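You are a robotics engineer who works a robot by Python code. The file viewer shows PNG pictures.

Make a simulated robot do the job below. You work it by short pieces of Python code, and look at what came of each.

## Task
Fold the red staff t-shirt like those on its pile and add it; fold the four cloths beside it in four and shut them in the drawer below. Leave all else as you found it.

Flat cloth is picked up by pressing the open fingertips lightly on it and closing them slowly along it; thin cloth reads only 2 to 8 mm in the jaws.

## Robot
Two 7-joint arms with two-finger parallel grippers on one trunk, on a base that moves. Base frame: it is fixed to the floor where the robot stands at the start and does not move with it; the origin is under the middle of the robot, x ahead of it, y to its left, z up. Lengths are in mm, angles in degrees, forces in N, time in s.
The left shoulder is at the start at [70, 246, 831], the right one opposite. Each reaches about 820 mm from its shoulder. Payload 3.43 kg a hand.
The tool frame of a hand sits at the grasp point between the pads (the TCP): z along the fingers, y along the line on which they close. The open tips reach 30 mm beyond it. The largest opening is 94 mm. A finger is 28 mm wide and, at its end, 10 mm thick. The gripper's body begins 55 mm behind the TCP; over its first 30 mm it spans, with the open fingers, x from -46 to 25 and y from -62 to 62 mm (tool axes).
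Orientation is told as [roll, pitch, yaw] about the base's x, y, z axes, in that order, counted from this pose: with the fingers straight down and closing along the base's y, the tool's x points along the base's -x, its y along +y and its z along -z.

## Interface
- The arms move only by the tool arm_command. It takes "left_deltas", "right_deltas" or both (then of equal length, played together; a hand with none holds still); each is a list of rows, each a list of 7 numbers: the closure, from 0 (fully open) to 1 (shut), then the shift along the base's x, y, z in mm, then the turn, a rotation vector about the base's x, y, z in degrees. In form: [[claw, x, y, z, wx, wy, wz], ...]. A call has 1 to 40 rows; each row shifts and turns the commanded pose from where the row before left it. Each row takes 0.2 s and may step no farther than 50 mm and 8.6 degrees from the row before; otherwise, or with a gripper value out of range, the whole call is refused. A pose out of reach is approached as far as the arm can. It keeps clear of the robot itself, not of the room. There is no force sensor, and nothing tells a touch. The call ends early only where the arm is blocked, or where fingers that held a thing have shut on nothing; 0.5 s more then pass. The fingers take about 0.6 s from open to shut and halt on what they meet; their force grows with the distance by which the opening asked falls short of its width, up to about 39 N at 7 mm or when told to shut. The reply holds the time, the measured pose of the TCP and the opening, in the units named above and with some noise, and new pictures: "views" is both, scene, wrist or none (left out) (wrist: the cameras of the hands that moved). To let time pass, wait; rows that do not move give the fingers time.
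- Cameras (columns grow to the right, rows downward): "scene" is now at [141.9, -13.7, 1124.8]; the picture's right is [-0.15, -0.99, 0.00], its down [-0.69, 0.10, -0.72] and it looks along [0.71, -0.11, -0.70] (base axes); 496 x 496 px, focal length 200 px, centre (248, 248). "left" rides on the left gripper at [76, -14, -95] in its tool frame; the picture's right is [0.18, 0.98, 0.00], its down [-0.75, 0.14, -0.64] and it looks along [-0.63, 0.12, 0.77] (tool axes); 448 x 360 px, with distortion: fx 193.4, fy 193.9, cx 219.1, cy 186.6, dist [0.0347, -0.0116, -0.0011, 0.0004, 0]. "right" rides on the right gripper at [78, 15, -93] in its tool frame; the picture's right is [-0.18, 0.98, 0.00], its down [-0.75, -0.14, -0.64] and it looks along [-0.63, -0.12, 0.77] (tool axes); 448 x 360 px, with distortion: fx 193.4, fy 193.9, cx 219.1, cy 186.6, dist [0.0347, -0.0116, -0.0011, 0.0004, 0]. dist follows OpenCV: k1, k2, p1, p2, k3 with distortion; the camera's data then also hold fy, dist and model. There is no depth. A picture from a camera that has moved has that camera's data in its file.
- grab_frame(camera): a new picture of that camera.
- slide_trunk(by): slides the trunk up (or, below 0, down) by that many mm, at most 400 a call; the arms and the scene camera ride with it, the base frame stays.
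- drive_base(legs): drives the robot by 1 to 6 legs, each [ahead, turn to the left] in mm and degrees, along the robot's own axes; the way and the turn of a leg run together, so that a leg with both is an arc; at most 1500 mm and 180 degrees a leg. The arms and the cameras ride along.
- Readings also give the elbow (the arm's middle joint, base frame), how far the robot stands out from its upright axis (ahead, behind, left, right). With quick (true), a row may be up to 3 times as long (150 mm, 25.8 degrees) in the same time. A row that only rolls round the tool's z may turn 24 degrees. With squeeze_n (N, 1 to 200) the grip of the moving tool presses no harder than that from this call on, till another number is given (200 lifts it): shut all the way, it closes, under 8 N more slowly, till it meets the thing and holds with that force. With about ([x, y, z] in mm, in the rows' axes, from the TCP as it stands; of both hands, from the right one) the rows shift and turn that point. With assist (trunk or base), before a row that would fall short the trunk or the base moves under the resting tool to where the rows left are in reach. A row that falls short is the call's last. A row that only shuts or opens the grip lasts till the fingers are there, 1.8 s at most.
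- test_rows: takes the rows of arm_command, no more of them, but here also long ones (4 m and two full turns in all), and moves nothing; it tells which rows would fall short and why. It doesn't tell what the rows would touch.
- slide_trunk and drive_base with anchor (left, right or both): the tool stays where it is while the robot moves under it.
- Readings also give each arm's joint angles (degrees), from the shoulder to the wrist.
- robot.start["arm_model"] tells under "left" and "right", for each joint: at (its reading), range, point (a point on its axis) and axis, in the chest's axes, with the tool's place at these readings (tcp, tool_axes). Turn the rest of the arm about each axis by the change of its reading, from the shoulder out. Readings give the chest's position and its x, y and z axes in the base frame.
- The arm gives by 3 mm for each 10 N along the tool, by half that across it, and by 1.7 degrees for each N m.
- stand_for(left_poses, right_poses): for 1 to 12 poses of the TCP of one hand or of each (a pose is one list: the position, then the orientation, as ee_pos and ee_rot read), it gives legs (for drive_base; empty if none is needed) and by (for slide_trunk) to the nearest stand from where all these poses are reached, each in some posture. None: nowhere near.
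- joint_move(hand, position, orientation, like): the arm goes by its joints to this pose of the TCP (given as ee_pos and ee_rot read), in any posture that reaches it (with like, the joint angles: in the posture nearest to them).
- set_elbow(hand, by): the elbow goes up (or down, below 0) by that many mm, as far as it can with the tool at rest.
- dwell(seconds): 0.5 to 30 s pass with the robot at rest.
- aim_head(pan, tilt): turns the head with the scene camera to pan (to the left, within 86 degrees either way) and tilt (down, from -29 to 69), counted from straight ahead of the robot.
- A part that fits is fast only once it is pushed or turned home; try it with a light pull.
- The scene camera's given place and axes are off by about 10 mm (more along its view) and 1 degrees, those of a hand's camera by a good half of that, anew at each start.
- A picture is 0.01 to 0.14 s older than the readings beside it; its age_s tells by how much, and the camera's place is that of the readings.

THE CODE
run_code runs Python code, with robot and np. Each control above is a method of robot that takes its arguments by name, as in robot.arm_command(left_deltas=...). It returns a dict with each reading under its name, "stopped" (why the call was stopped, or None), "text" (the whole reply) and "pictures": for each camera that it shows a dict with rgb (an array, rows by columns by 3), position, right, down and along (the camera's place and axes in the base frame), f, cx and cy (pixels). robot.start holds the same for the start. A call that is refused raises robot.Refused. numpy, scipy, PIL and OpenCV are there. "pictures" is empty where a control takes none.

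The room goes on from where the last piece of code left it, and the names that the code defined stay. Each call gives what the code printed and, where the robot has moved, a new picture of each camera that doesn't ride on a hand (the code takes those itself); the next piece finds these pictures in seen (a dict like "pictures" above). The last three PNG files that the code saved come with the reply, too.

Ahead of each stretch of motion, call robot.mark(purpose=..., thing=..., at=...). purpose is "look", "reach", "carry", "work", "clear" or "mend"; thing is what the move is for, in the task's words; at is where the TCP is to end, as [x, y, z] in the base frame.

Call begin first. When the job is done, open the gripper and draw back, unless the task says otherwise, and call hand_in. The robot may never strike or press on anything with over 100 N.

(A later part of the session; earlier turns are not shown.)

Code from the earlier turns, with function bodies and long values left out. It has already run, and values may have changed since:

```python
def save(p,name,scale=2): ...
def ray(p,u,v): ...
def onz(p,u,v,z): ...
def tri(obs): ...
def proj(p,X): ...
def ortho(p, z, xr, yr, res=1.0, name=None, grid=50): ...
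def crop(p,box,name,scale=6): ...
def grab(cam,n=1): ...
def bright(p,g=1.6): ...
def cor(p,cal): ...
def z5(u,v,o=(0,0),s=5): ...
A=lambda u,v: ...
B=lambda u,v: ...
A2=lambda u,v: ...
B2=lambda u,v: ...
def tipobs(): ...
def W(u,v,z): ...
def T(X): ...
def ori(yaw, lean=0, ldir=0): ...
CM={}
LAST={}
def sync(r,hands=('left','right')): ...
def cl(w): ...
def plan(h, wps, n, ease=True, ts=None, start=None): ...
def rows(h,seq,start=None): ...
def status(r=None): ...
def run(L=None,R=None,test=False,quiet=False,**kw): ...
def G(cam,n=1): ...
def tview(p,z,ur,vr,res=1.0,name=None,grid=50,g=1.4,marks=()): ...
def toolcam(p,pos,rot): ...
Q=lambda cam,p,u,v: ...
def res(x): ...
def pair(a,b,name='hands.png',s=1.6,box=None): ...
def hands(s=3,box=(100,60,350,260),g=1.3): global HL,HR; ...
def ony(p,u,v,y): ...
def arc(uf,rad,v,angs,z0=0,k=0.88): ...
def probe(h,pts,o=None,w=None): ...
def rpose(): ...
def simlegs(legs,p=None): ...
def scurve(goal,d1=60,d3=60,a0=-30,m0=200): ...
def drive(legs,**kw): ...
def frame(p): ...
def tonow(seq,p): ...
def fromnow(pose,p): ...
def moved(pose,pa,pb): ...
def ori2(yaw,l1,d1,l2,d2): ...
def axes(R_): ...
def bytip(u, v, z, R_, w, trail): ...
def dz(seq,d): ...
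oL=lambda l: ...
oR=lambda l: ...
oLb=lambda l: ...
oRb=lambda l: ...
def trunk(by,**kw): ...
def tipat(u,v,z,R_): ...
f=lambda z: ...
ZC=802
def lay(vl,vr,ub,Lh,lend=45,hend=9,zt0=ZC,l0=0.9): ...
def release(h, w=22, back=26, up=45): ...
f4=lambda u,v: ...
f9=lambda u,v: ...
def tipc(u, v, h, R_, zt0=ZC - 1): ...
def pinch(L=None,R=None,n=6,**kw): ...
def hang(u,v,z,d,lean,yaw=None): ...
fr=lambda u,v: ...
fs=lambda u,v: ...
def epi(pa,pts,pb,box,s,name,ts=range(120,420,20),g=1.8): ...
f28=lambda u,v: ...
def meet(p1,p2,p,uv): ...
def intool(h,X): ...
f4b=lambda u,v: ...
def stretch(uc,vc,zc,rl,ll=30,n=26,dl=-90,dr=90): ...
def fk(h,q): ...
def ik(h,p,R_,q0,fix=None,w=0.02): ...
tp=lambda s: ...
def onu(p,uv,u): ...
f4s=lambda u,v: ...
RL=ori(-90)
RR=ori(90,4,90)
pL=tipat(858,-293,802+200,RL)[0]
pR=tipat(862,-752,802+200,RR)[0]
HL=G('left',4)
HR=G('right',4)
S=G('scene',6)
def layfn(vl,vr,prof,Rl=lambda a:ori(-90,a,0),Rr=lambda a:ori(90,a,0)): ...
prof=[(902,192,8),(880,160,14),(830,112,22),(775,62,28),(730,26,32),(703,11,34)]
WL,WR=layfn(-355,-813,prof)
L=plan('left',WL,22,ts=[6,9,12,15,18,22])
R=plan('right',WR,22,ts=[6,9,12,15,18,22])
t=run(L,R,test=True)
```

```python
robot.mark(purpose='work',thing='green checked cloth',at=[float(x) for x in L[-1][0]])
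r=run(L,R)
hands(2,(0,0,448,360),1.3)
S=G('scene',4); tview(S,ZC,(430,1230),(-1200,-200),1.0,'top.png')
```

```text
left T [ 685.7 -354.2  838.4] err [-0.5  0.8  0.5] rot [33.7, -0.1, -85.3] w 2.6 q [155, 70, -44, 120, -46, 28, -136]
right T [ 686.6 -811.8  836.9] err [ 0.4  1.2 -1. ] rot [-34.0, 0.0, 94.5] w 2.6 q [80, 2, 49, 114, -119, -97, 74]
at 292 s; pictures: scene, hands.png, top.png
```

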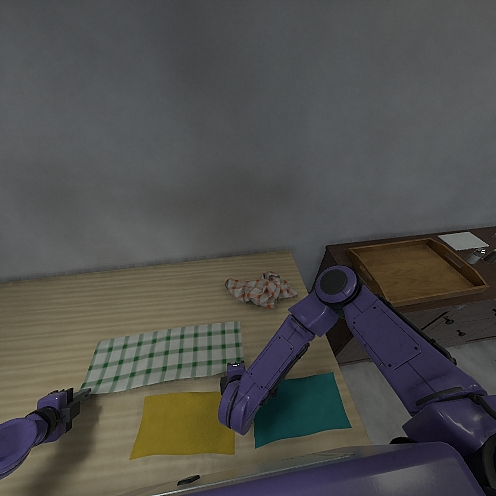

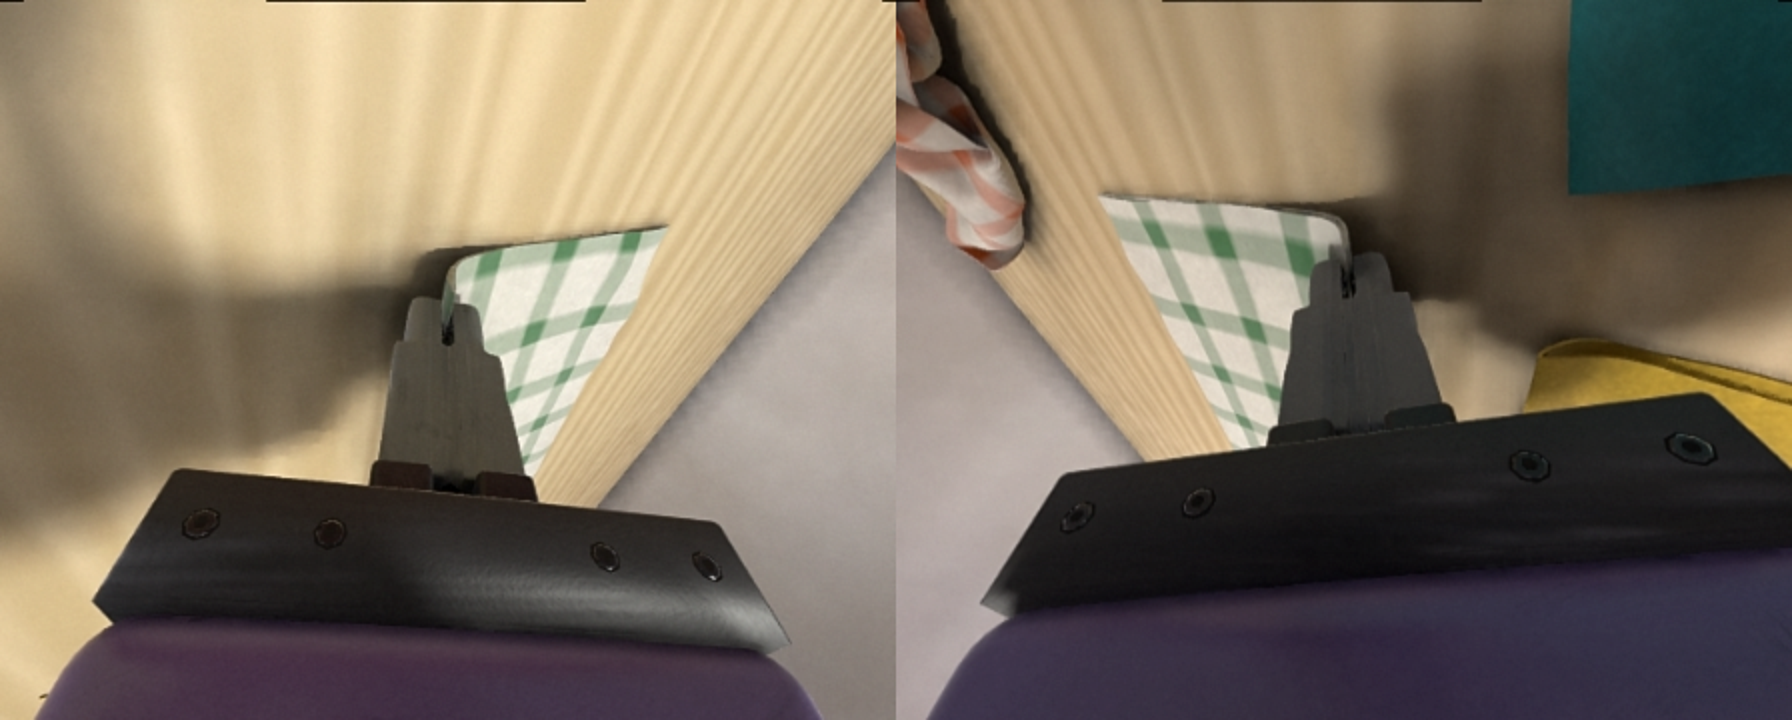

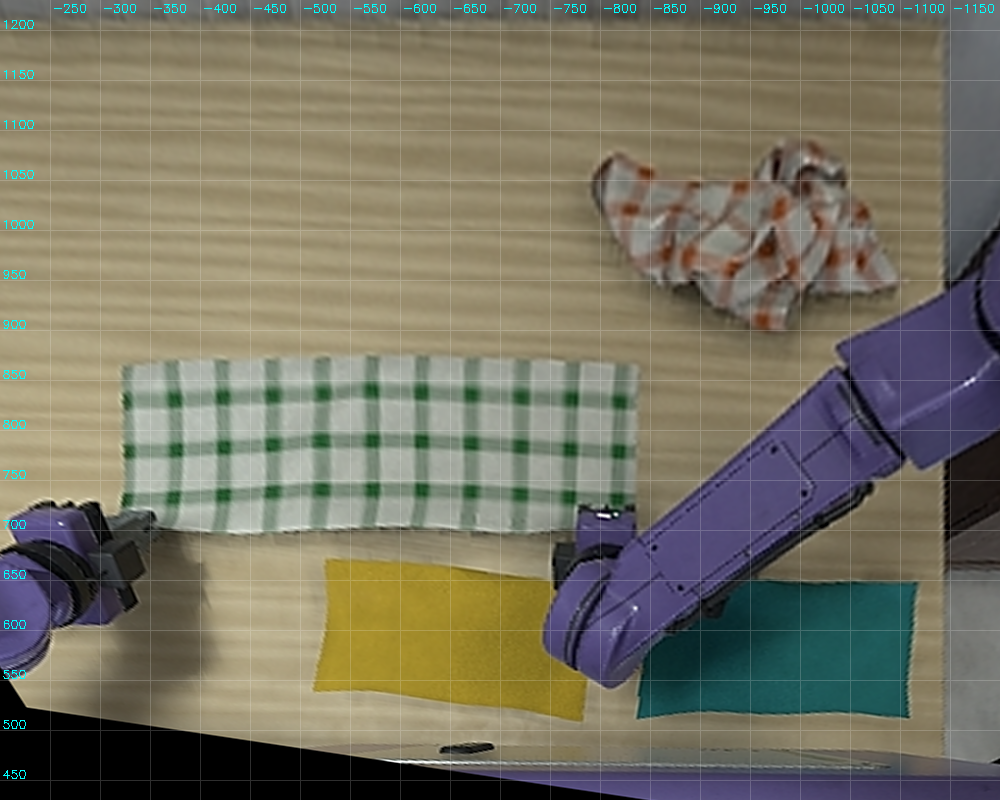

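```python
wl=release('left',20,26,45); wr=release('right',20,26,45)
for w in wl+wr: print(np.round(T(w[0])),w[2])
L=plan('left',wl,9,ts=[3,6,9]); R=plan('right',wr,9,ts=[3,6,9])
t=run(L,R,test=True); print(t['text'][:400])
assert t['text'].count('every row')==2
robot.mark(purpose='clear',thing='green checked cloth',at=[float(x) for x in L[-1][0]])
r=run(L,R)
hands(2,(0,0,448,360),1.3)
S=G('scene',4); tview(S,ZC,(430,1230),(-1200,-200),1.0,'top.png')
```

```text
[ 692. -355.  843.] 0.7872340425531915
Traceback (most recent call last):
  File "code104", line 2, in <module>
    for w in wl+wr: print(np.round(T(w[0])),w[2])
                                            ~^^^
IndexError: tuple index out of range
at 292 s; pictures: none, as the robot has not moved
```

```python
for w in wl+wr: print(np.round(T(w[0])),w[2:] )
L=plan('left',wl,9,ts=[3,6,9]); R=plan('right',wr,9,ts=[3,6,9])
t=run(L,R,test=True); print(t['text'][:400])
assert t['text'].count('every row')==2
robot.mark(purpose='clear',thing='green checked cloth',at=[float(x) for x in L[-1][0]])
r=run(L,R)
hands(2,(0,0,448,360),1.3)
S=G('scene',4); tview(S,ZC,(430,1230),(-1200,-200),1.0,'top.png')
```

```text
[ 692. -355.  843.] (0.7872340425531915,)
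[ 667. -355.  844.] ()
[ 652. -355.  888.] ()
[ 692. -813.  843.] (0.7872340425531915,)
[ 667. -813.  844.] ()
[ 652. -813.  888.] ()
every row is in reach
every row is in reach
Traceback (most recent call last):
  File "code105", line 4, in <module>
    assert t['text'].count('every row')==2
           ^^^^^^^^^^^^^^^^^^^^^^^^^^^^^^^
AssertionError
at 292 s; pictures: scene
```

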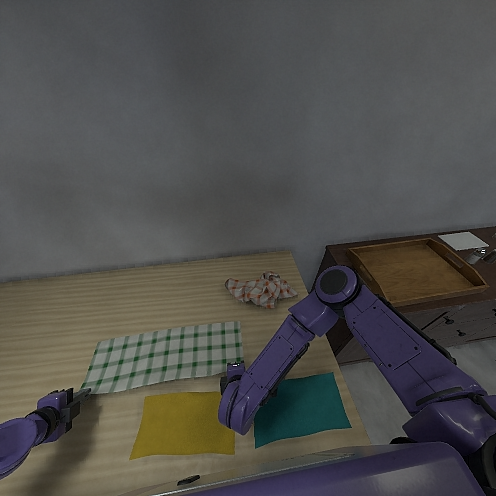

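```python
def ok(L=None,R=None):
    t=run(L,R,test=True); return 'every row' in t['text']
robot.mark(purpose='clear',thing='green checked cloth',at=[float(x) for x in L[-1][0]])
r=run(L,R)
hands(2,(0,0,448,360),1.3)
S=G('scene',4); tview(S,ZC,(430,1230),(-1200,-200),1.0,'top.png')
```

```text
left T [ 652.3 -354.3  888.4] err [0.  0.7 0.8] rot [33.6, -0.2, -85.3] w 19.8 q [151, 52, -50, 130, -64, 39, -115]
right T [ 652.3 -812.4  887.1] err [ 0.   0.6 -0.5] rot [-33.9, 0.0, 94.5] w 19.8 q [83, 2, 54, 124, -109, -108, 81]
at 294 s; pictures: scene, hands.png, top.png
```

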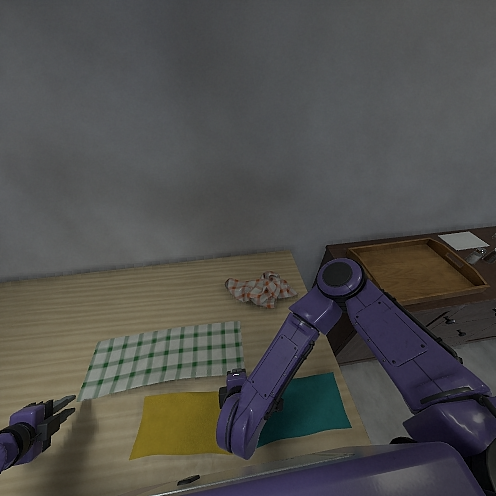

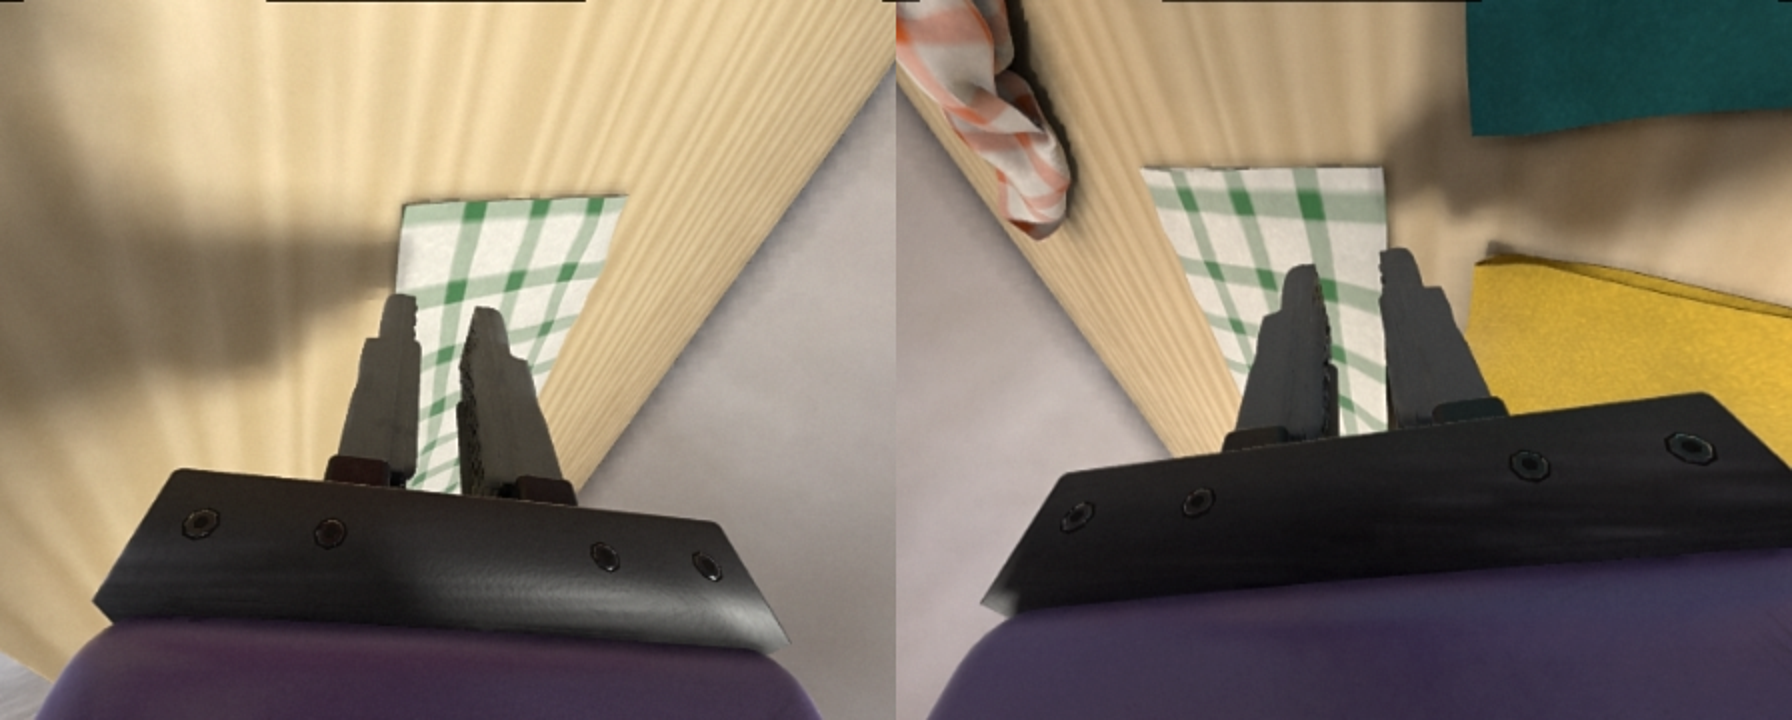

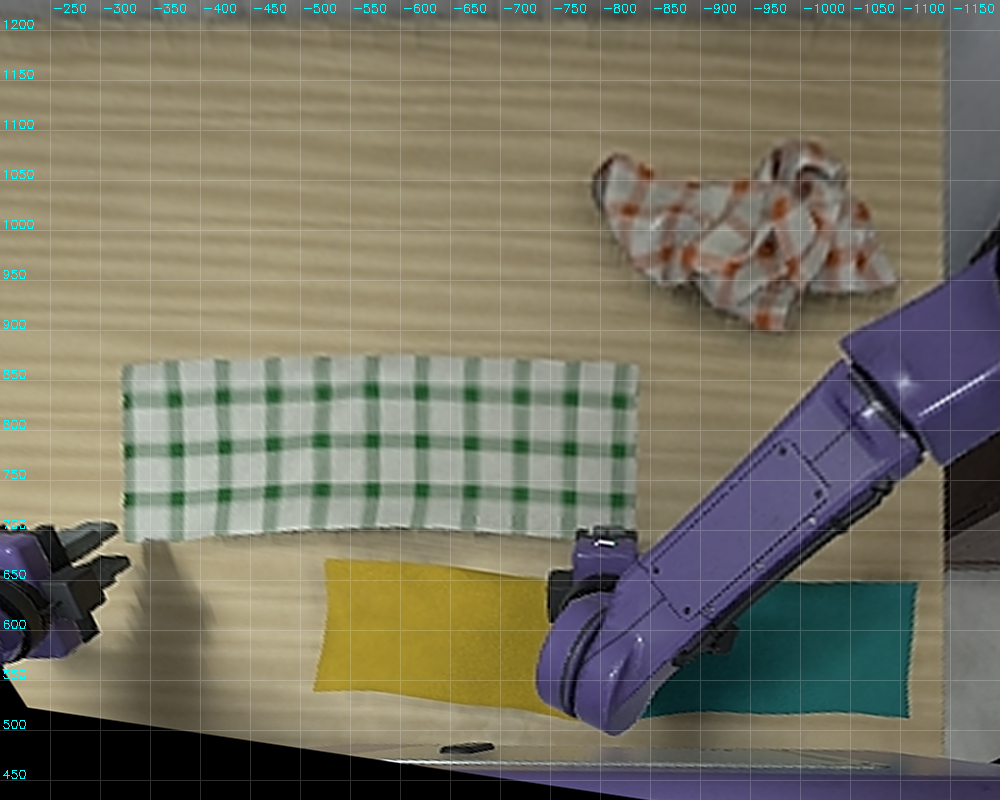

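```python
S=G('scene',10); crop(S,(218,262,304,316),'c1.png',14)
HR=G('right',6); crop(HR,(0,0,120,130),'c2.png',8)
print(rpose())
import glob
print(len(glob.glob('pics/*')), sorted(glob.glob('pics/*'))[-5:])
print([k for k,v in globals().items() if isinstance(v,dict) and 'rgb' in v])
```

```text
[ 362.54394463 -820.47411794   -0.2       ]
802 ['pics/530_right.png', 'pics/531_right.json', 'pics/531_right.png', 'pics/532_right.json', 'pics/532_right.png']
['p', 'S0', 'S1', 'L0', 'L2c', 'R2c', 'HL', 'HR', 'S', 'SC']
at 294 s; pictures: c1.png, c2.png
```

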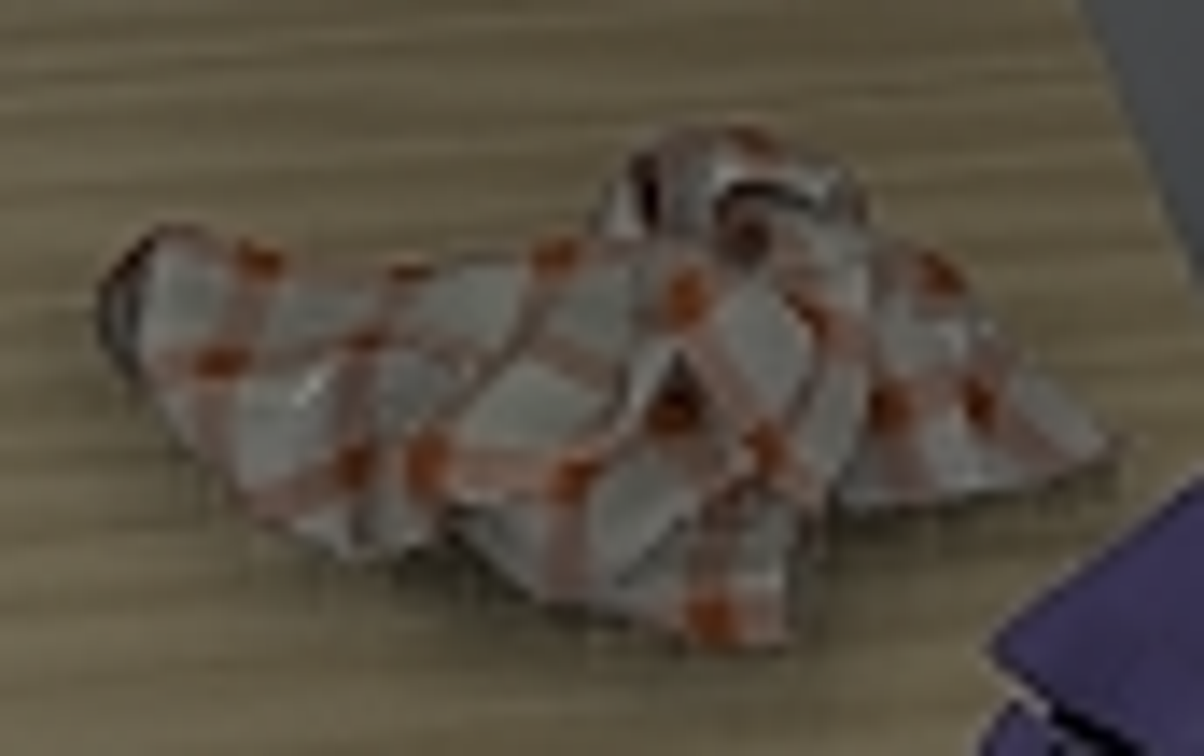

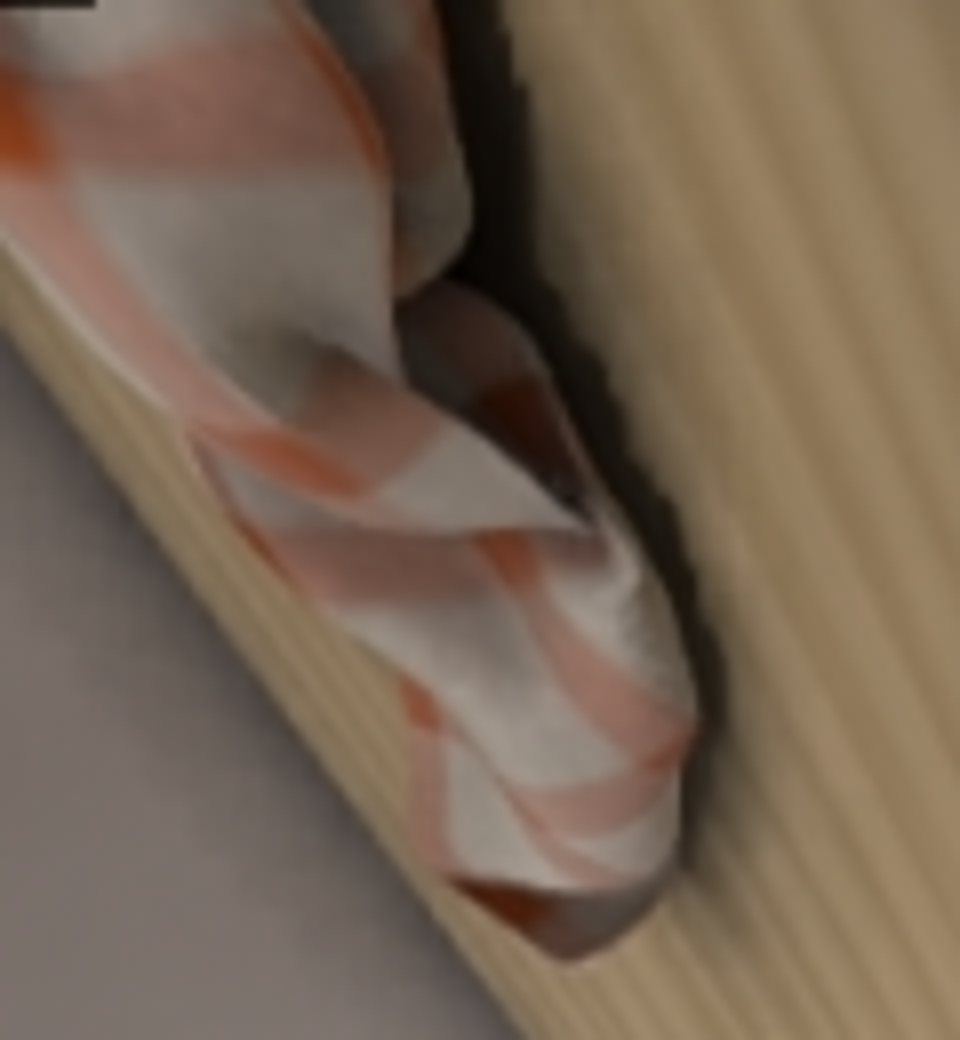

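```python
legs=[[-220,-46.5],[-220,46.7]]
print(simlegs(legs))
print(LAST['text'][:1500] if 'text' in LAST else LAST.keys())
```

```text
[ -30.22955831 -650.50579689    0.        ]
clock: 293.9
left_ee_pos: [678.1, -302.0, 888.4]
left_ee_rot: [33.6, -0.2, -85.3]
left_width: 19.8
left_joint angles: [151.1, 52.0, -50.3, 130.2, -63.6, 39.4, -115.1]
left_elbow: [556.0, -289.0, 1382.0]
right_ee_pos: [714.0, -758.7, 887.1]
right_ee_rot: [-33.9, 0.0, 94.5]
right_width: 19.8
right_joint angles: [83.1, 2.4, 53.7, 124.5, -109.2, -108.0, 80.8]
right_elbow: [800.0, -996.0, 1198.0]
left joints allow a turn about the tool's z of: [70.0, -300.0]
right joints allow a turn about the tool's z of: [150.0, -230.0]
trunk travel left (down, up): [-831.0, 9.0]
robot x, y, heading: [425.8, -789.5, 4.3]
stands out: [430.0, 270.0, 570.0, 320.0]
chest position: [428.0, -788.0, 1250.4]
chest axes: [[0.9974, 0.0725, -0.0002], [-0.0725, 0.9974, -0.0003], [0.0001, 0.0003, 1.0]]
head pan, tilt: [-8.5, 44.2]
at 294 s; pictures: none, as the robot has not moved
```

```python
robot.mark(purpose='reach',thing='drawer below the cloths',at=[float(x) for x in W(434,-690,735)])
r=drive(legs)
print(r['stopped'], rpose()); status()
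S=G('scene',6); crop(S,(100,230,400,496),'c1.png',4)
```

```text
None robot [ -27.9 -647.9   -0.7]
left T [ 263.1 -181.6  888. ] err [0. 0. 0.] rot [33.6, -0.2, -85.6] w 19.8 q [151, 52, -50, 130, -64, 40, -115]
right T [ 260.5 -639.2  887.3] err [0. 0. 0.] rot [-34.0, 0.2, 94.1] w 19.8 q [83, 2, 54, 124, -109, -108, 81]
None [ -27.92024127 -647.90668319   -0.7       ]
left T [ 263.1 -181.6  888. ] err [0. 0. 0.] rot [33.6, -0.2, -85.6] w 19.8 q [151, 52, -50, 130, -64, 40, -115]
right T [ 260.5 -639.2  887.3] err [0. 0. 0.] rot [-34.0, 0.2, 94.1] w 19.8 q [83, 2, 54, 124, -109, -108, 81]
at 299 s; pictures: scene, c1.png
```

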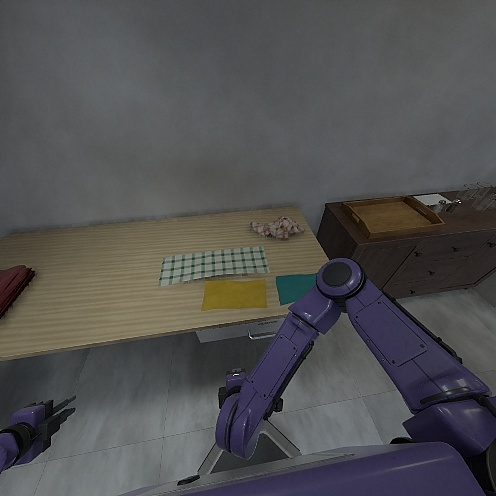

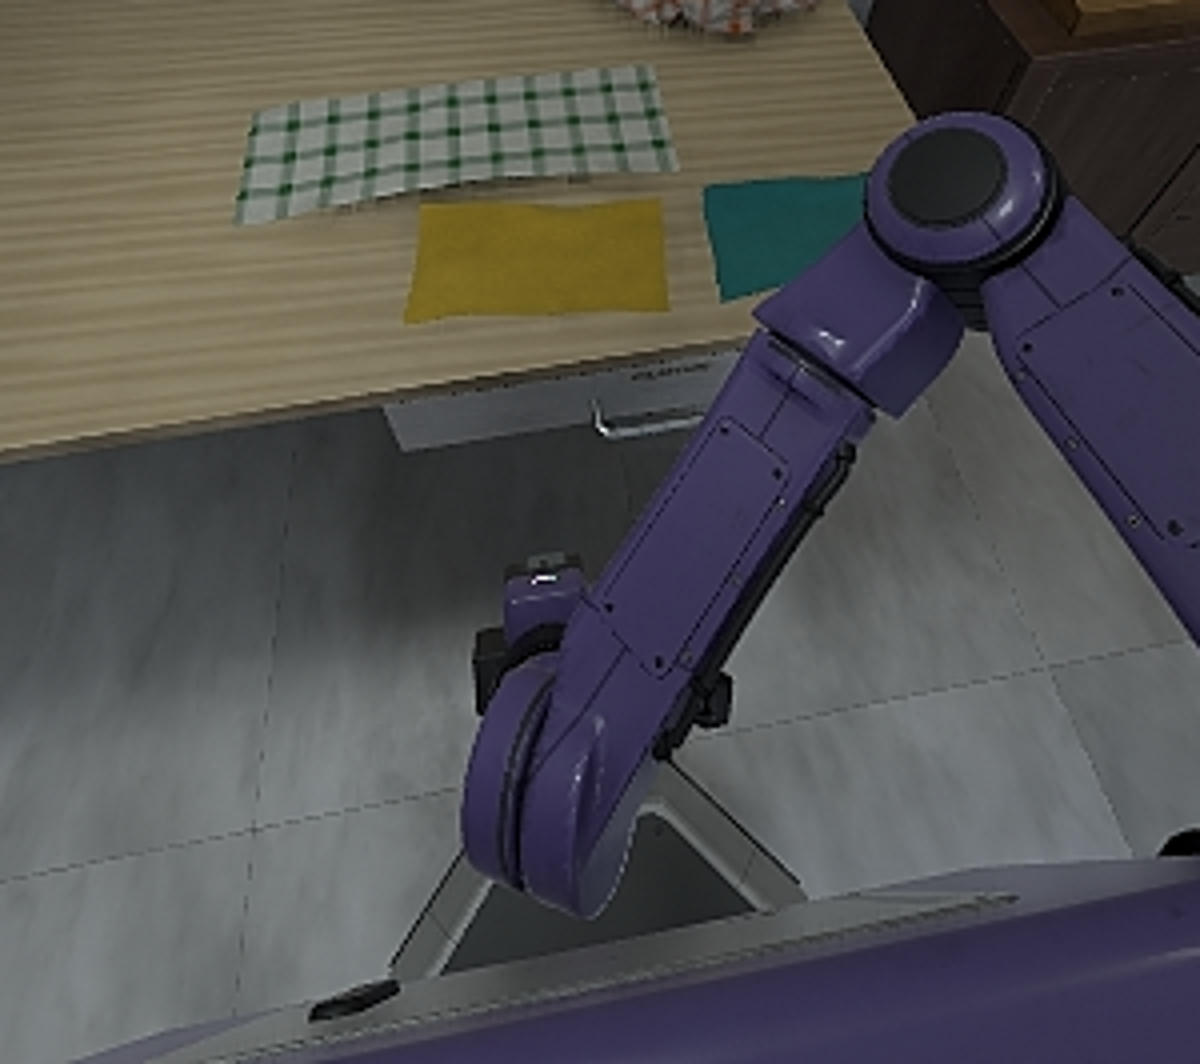

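```python
HL=G('left',4); HR=G('right',4)
crop(HL,(0,0,448,360),'c1.png',3); crop(HR,(0,0,448,360),'c2.png',3)
crop(S,(190,305,290,355),'c3.png',12)
```

```text
at 299 s; pictures: c1.png, c2.png, c3.png
```

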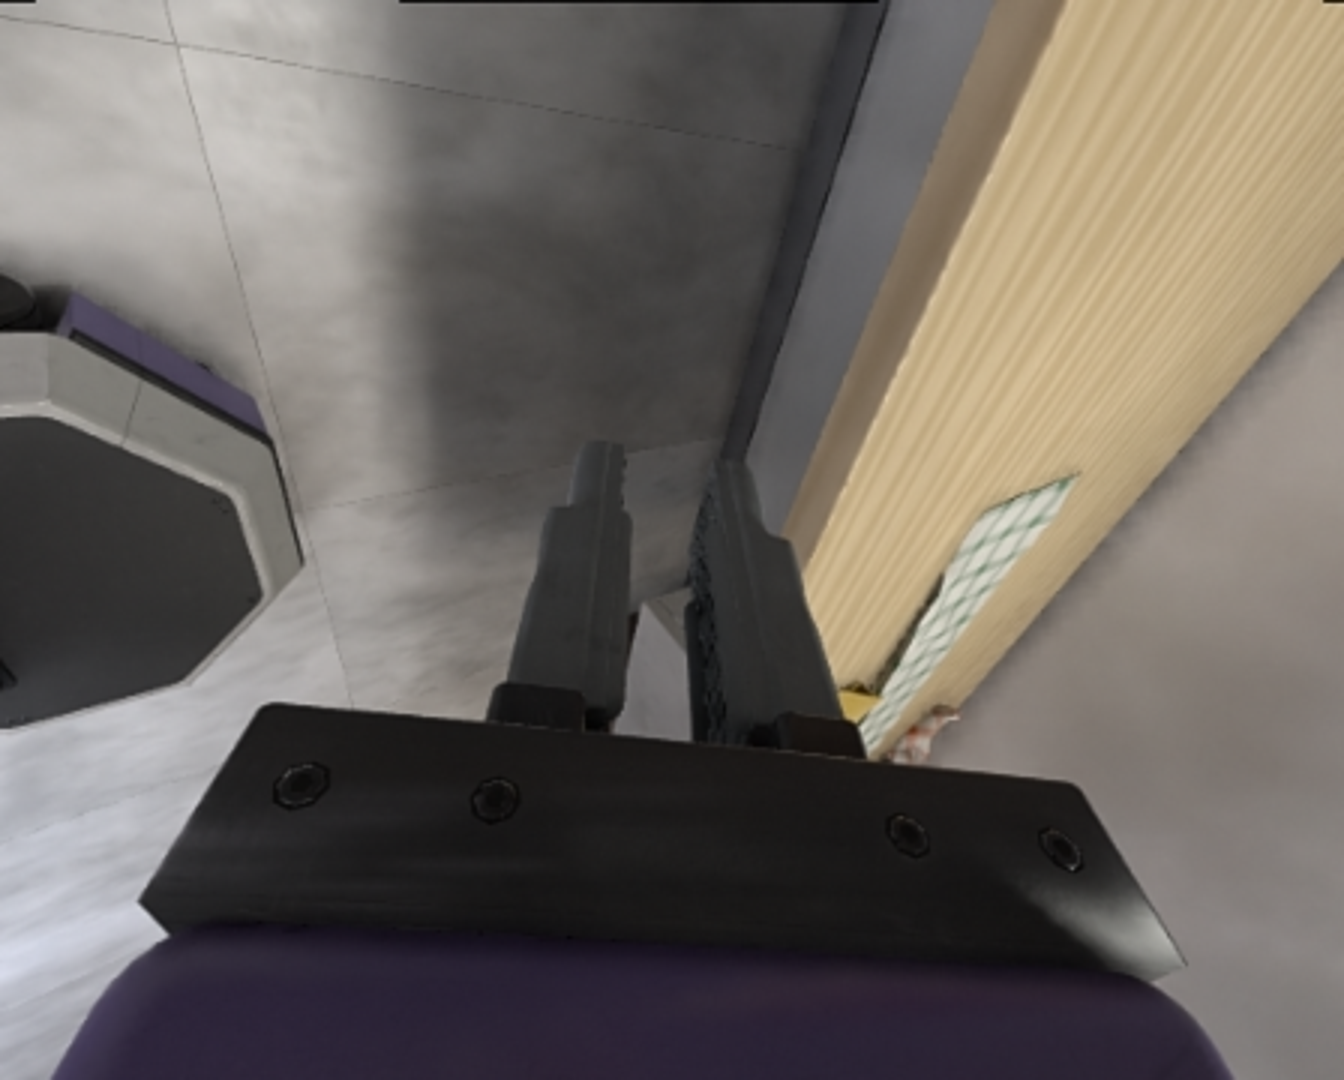

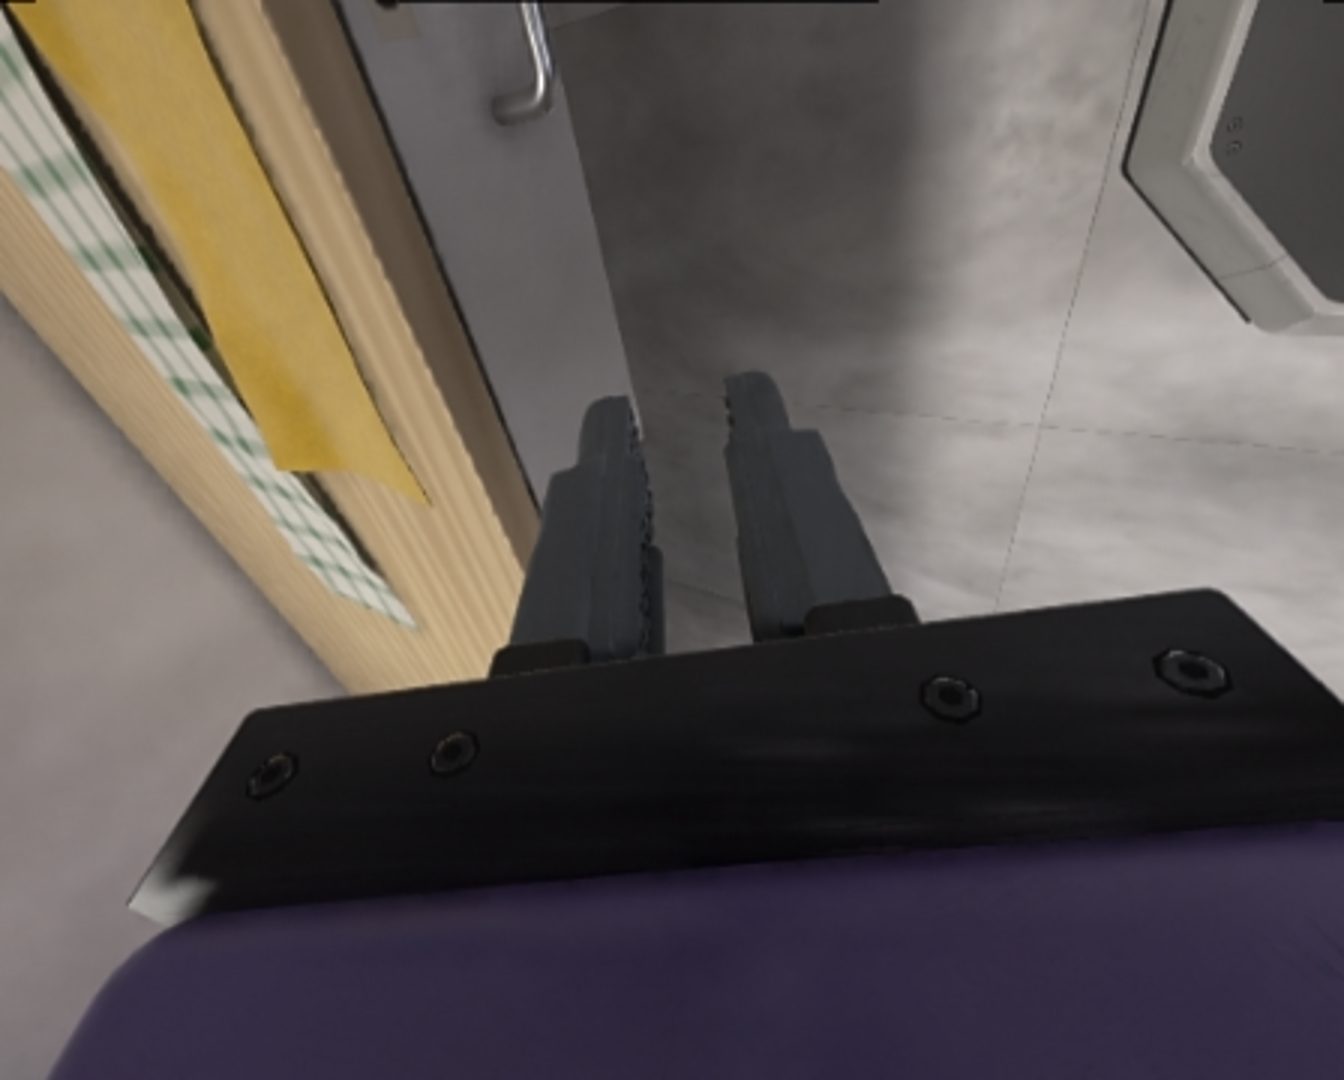

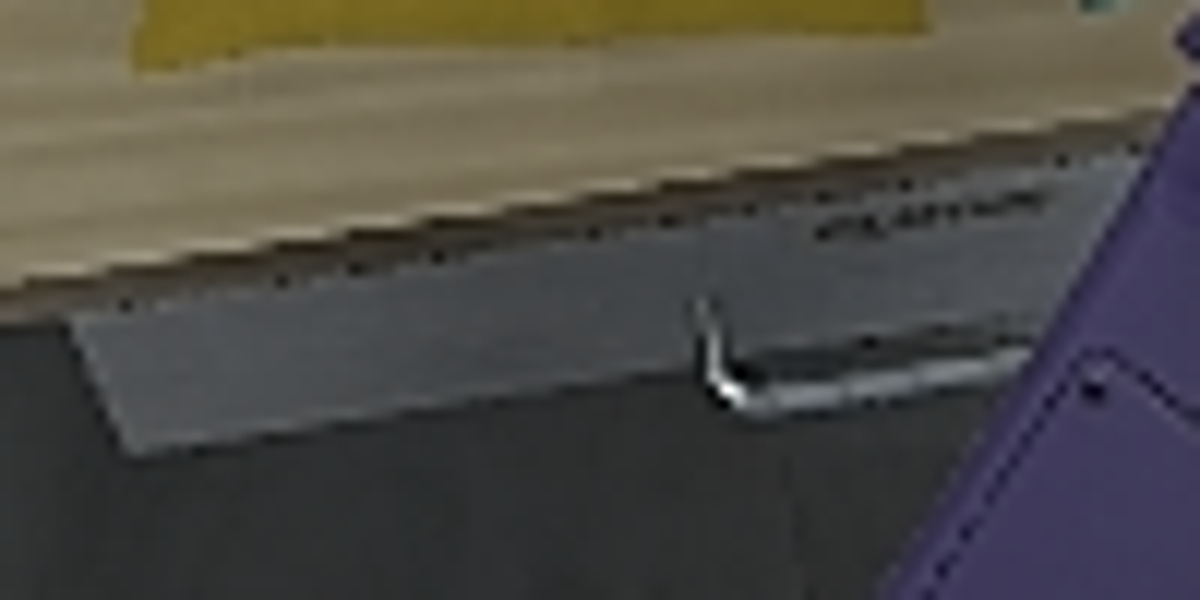

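```python
def TT(obs):
    x=tri(obs)
    X=x[0] if isinstance(x,tuple) else x
    return np.round(T(X),1), (x[1:] if isinstance(x,tuple) else None)
print('post',TT([(S,248.3,330.0),(HR,165.7,36.7)]))
print('bend',TT([(S,250.4,338.3),(HR,181,34.3)]))
print('BL',TT([(S,200.8,343.1),(HR,215,146.7),(HL,214.3,200)]))
print('BL',TT([(HR,215,146.7),(HL,214.3,200)]))
def onu(p,x,y,u):
    rr=ray(p,x,y); d=rr[1] if isinstance(rr,tuple) else rr
    o=T(np.array(p['position'])); d=T(np.array(p['position'])+d)-o
    return np.round(o+d*(u-o[0])/d[0],1)
for u in (465,470,475): print(u,'TL',onu(S,195.7,331.2,u),'top',onu(HR,345/3,0,u),onu(HR,540/3,505/3,u),'bot',onu(HR,550/3,30/3,u),onu(HR,630/3,380/3,u))
for x,y in ((262,0),(400,290),(525,570)): print('edge',np.round(T(onz(HR,x/3,y/3,802))))
for x,y in ((1062,0),(940,290),(810,570)): print('edgeL',np.round(T(onz(HL,x/3,y/3,802))))
print(T(np.array(HR['position'])),T(np.array(S['position'])))
```

```text
post (array([ 472.8, -702.1,  704.7]), ([1.1, 1.1],))
bend (array([ 433.7, -702.8,  714. ]), ([0.8, 0.8],))
BL (array([ 473. , -491.4,  649. ]), ([2.0, 1.9, 1.0],))
BL (array([ 473.4, -490.1,  649.4]), ([1.0, 1.0],))
465 TL [ 465.  -497.3  786.1] top [ 465.  -744.4  771.8] [ 465.  -514.6  773.1] bot [ 465.  -727.4  662. ] [ 465.  -545.8  662. ]
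470 TL [ 470.  -495.1  775.2] top [ 470.  -745.1  768.2] [ 470.  -510.9  769.5] bot [ 470.  -727.8  656.2] [ 470.  -542.7  656.2]
475 TL [ 475.  -492.9  764.3] top [ 475.  -745.8  764.5] [ 475.  -507.3  765.9] bot [ 475.  -728.3  650.5] [ 475.  -539.6  650.5]
edge [ 468. -747.  802.]
edge [ 464. -652.  802.]
edge [ 465. -484.  802.]
edgeL [461. -61. 802.]
edgeL [ 469. -154.  802.]
edgeL [ 470. -322.  802.]
[ 203.46112836 -706.11536866  962.66372694] [ 116.59551817 -649.279305   1547.18534873]
at 299 s; pictures: none, as the robot has not moved
```

```python
print('label',onu(S,267.5,322.9,472))
Rh=ori(90,40,0); zt=np.array([np.sin(np.radians(40)),0,-np.cos(np.radians(40))])
bar=np.array([433,-768,709.])
pre=bar-zt*85
R=plan('right',[(W(*pre),Rh,cl(34))],8)
print(pre, ok(R=R))
g=bar-zt*10
seq=R+plan('right',[(W(*g),Rh,cl(34))],3,start=R[-1]); seq+=plan('right',[(W(*(g-[330,0,0])),Rh,1)],14,start=seq[-1])
print(run(R=seq,test=True)['text'])
```

```text
label [ 472.  -781.2  745.7]
every row is in reach
[ 378.36305318 -768.          774.11377767] True
every row is in reach
every row is in reach
at 299 s; pictures: scene
```

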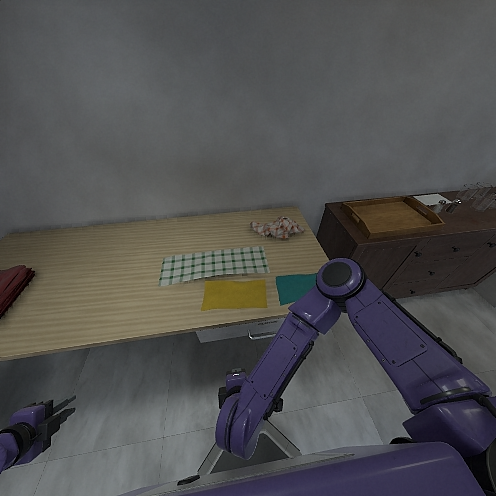

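```python
bar=np.array([433,-782,709.]); pre=bar-zt*85
R=plan('right',[(W(*pre),Rh,cl(34))],8)
robot.mark(purpose='reach',thing='drawer handle',at=[float(x) for x in W(*(bar-zt*10))])
r=run(R=R)
HR2=G('right',4); crop(HR2,(0,0,448,360),'c2.png',3)
```

```text
left T [ 263.5 -182.   888.1] err [ 0.5 -0.4  0.1] rot [33.6, -0.2, -85.6] w 19.8 q [151, 52, -50, 130, -64, 40, -115]
right T [ 378.4 -782.7  773.7] err [-0.  -0.7 -0.4] rot [-39.8, 0.1, 94.6] w 33.9 q [83, 18, 31, 110, -149, -76, 72]
at 301 s; pictures: scene, c2.png
```

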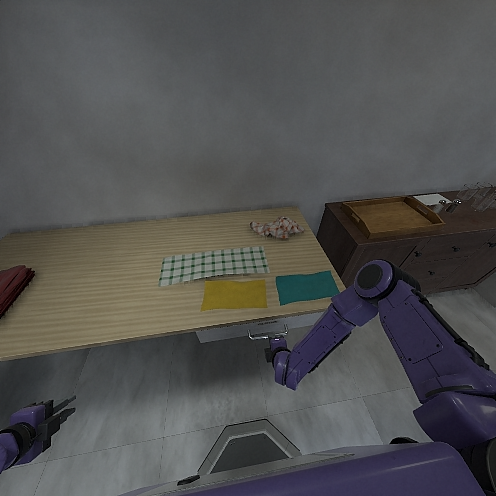

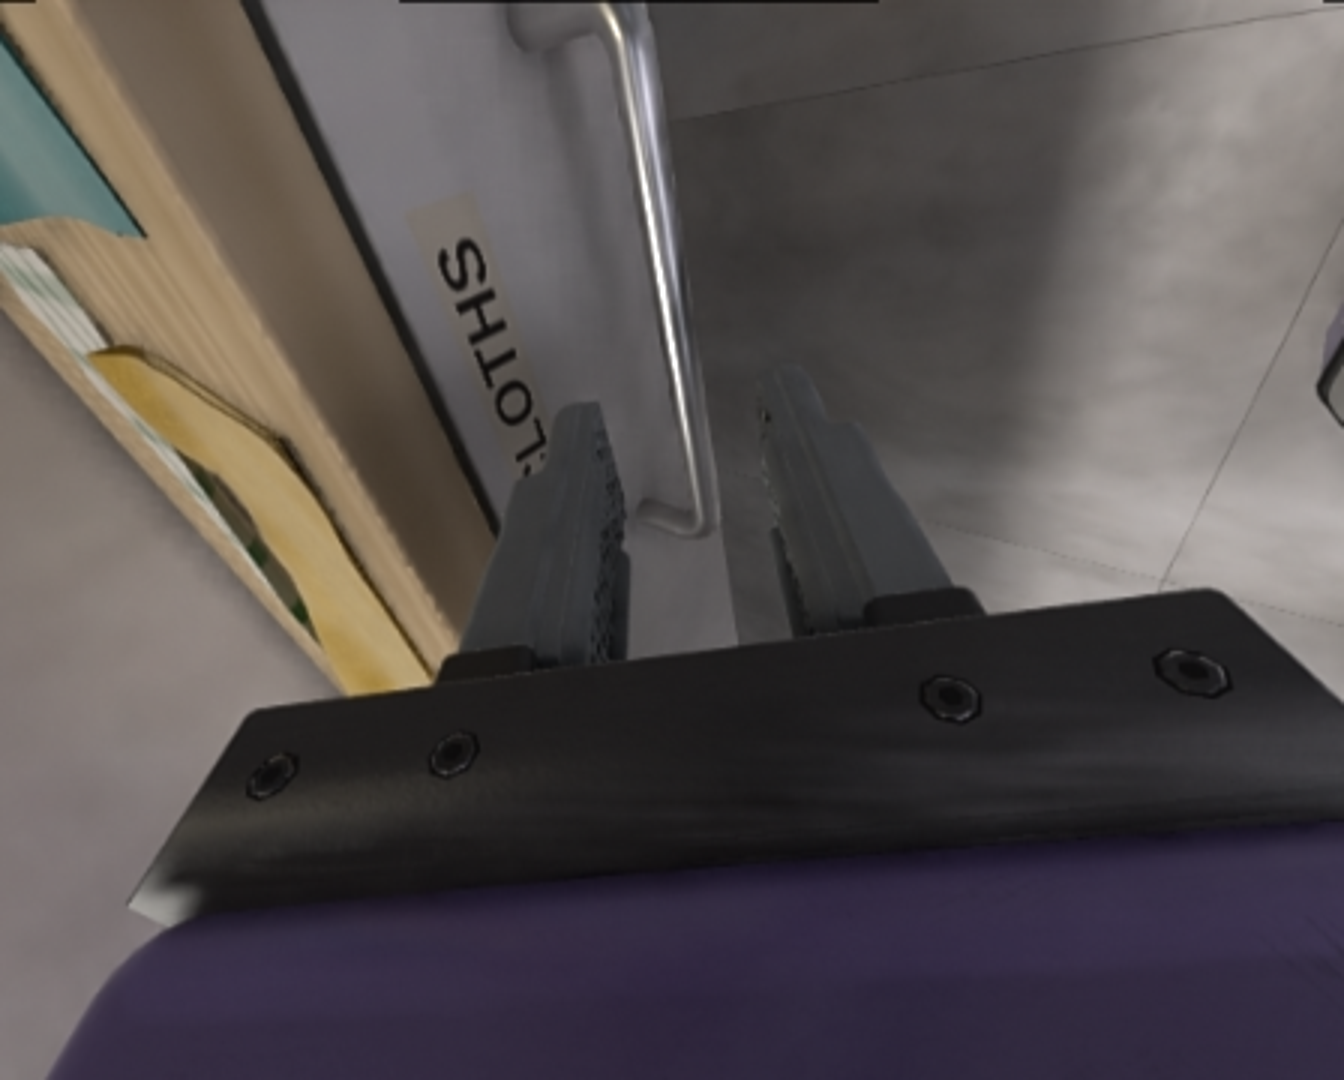

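```python
S=G('scene',8)
crop(S,(235,305,355,355),'c3.png',10)
print('post',TT([(HR2,642/3,512/3),(HR,165.7,36.7),(S,248.3,330.0)]))
print('bend',TT([(HR2,703/3,523/3),(HR,181,34.3),(S,250.4,338.3)]))
for x,y in ((635,60),(668,240),(693,400),(705,500)): print([onu(HR2,x/3,y/3,u) for u in (430,435,440)])
print('post R',onu(HR2,528/3,25/3,473), 'post L',onu(HR2,642/3,512/3,473))
print('top',onu(HR2,262/3,0,473),onu(HR2,495/3,515/3,473),'bot',onu(HR2,722/3,520/3,473),onu(HR2,738/3,640/3,473))
```

```text
post (array([ 474.8, -702.5,  702.2]), ([0.5, 0.8, 1.3],))
bend (array([ 442.4, -704.1,  700.3]), ([1.9, 3.5, 2.9],))
[array([ 430. , -850.2,  711.2]), array([ 435. , -850.2,  705.5]), array([ 440. , -850.2,  699.8])]
[array([ 430. , -813.4,  709.3]), array([ 435. , -811.8,  703.5]), array([ 440. , -810.2,  697.7])]
[array([ 430., -767.,  709.]), array([ 435. , -763.3,  703.2]), array([ 440. , -759.7,  697.4])]
[array([ 430. , -728.7,  710.8]), array([ 435. , -723.4,  705.1]), array([ 440. , -718.1,  699.4])]
post R [ 473.  -862.   701.9] post L [ 473.  -704.9  704.1]
top [ 473.  -871.7  767.7] [ 473.  -747.1  768.1] bot [ 473.  -663.1  650.6] [ 473.  -567.7  651.5]
at 301 s; pictures: c3.png
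```

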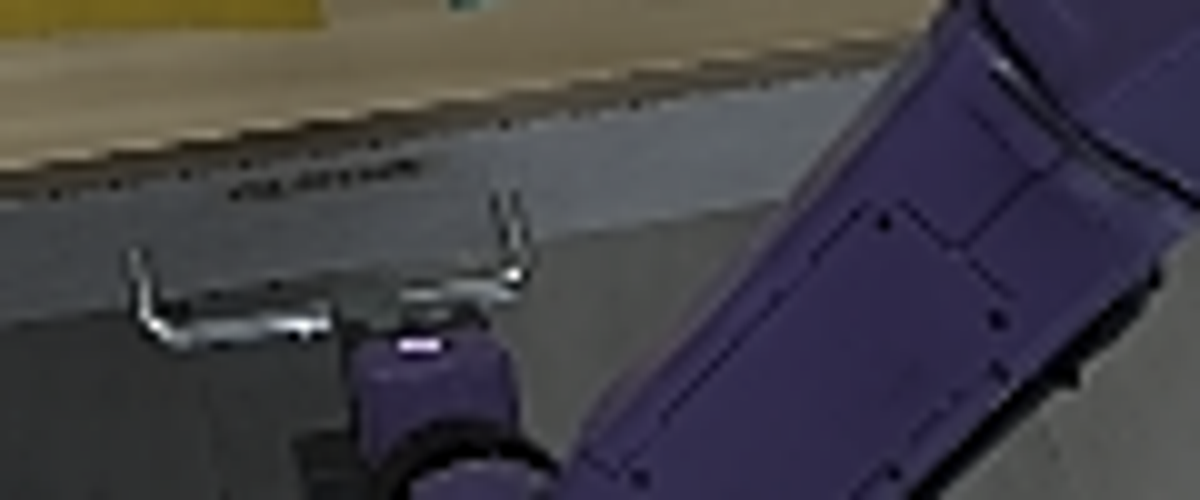

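```python
bar=np.array([433,-782,706.]); g=bar-zt*9
R=plan('right',[(W(*g),Rh,cl(34))],5)
r=run(R=R)
r=run(R=[[CM['right'][0],Rh,1.0]])
print('w',r['right_width'])
assert 5<r['right_width']<16
robot.mark(purpose='work',thing='drawer',at=[float(x) for x in W(*(g-[230,0,0]))])
R=plan('right',[(W(*(g-[230,0,0])),Rh,1.0)],16)
r=run(R=R)
HR=G('right',4); crop(HR,(0,0,448,360),'c2.png',3)
S=G('scene',6); crop(S,(150,260,400,460),'c1.png',5)
```

```text
left T [ 263.6 -181.8  888. ] err [ 0.6 -0.2  0. ] rot [33.6, -0.2, -85.6] w 19.8 q [151, 52, -50, 130, -64, 40, -115]
right T [ 427.5 -781.8  712.9] err [0.3 0.2 0. ] rot [-39.8, 0.1, 94.6] w 33.9 q [76, 12, 30, 90, -153, -62, 69]
left T [ 263.6 -181.8  887.9] err [ 0.6 -0.2 -0.1] rot [33.6, -0.2, -85.6] w 19.8 q [151, 52, -50, 130, -64, 40, -115]
right T [ 428.5 -781.8  713.5] err [1.3 0.2 0.6] rot [-40.0, 0.3, 94.8] w 11.8 q [76, 12, 30, 90, -153, -62, 69]
w 11.8
left T [ 263.5 -181.9  888. ] err [ 0.5 -0.3  0. ] rot [33.6, -0.2, -85.6] w 19.8 q [151, 52, -50, 130, -64, 40, -115]
right T [ 198.7 -782.9  713.5] err [ 1.5 -0.9  0.6] rot [-40.5, 0.5, 94.7] w 11.8 q [59, 12, 26, 110, -149, -107, 94]
at 307 s; pictures: scene, c2.png, c1.png
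```

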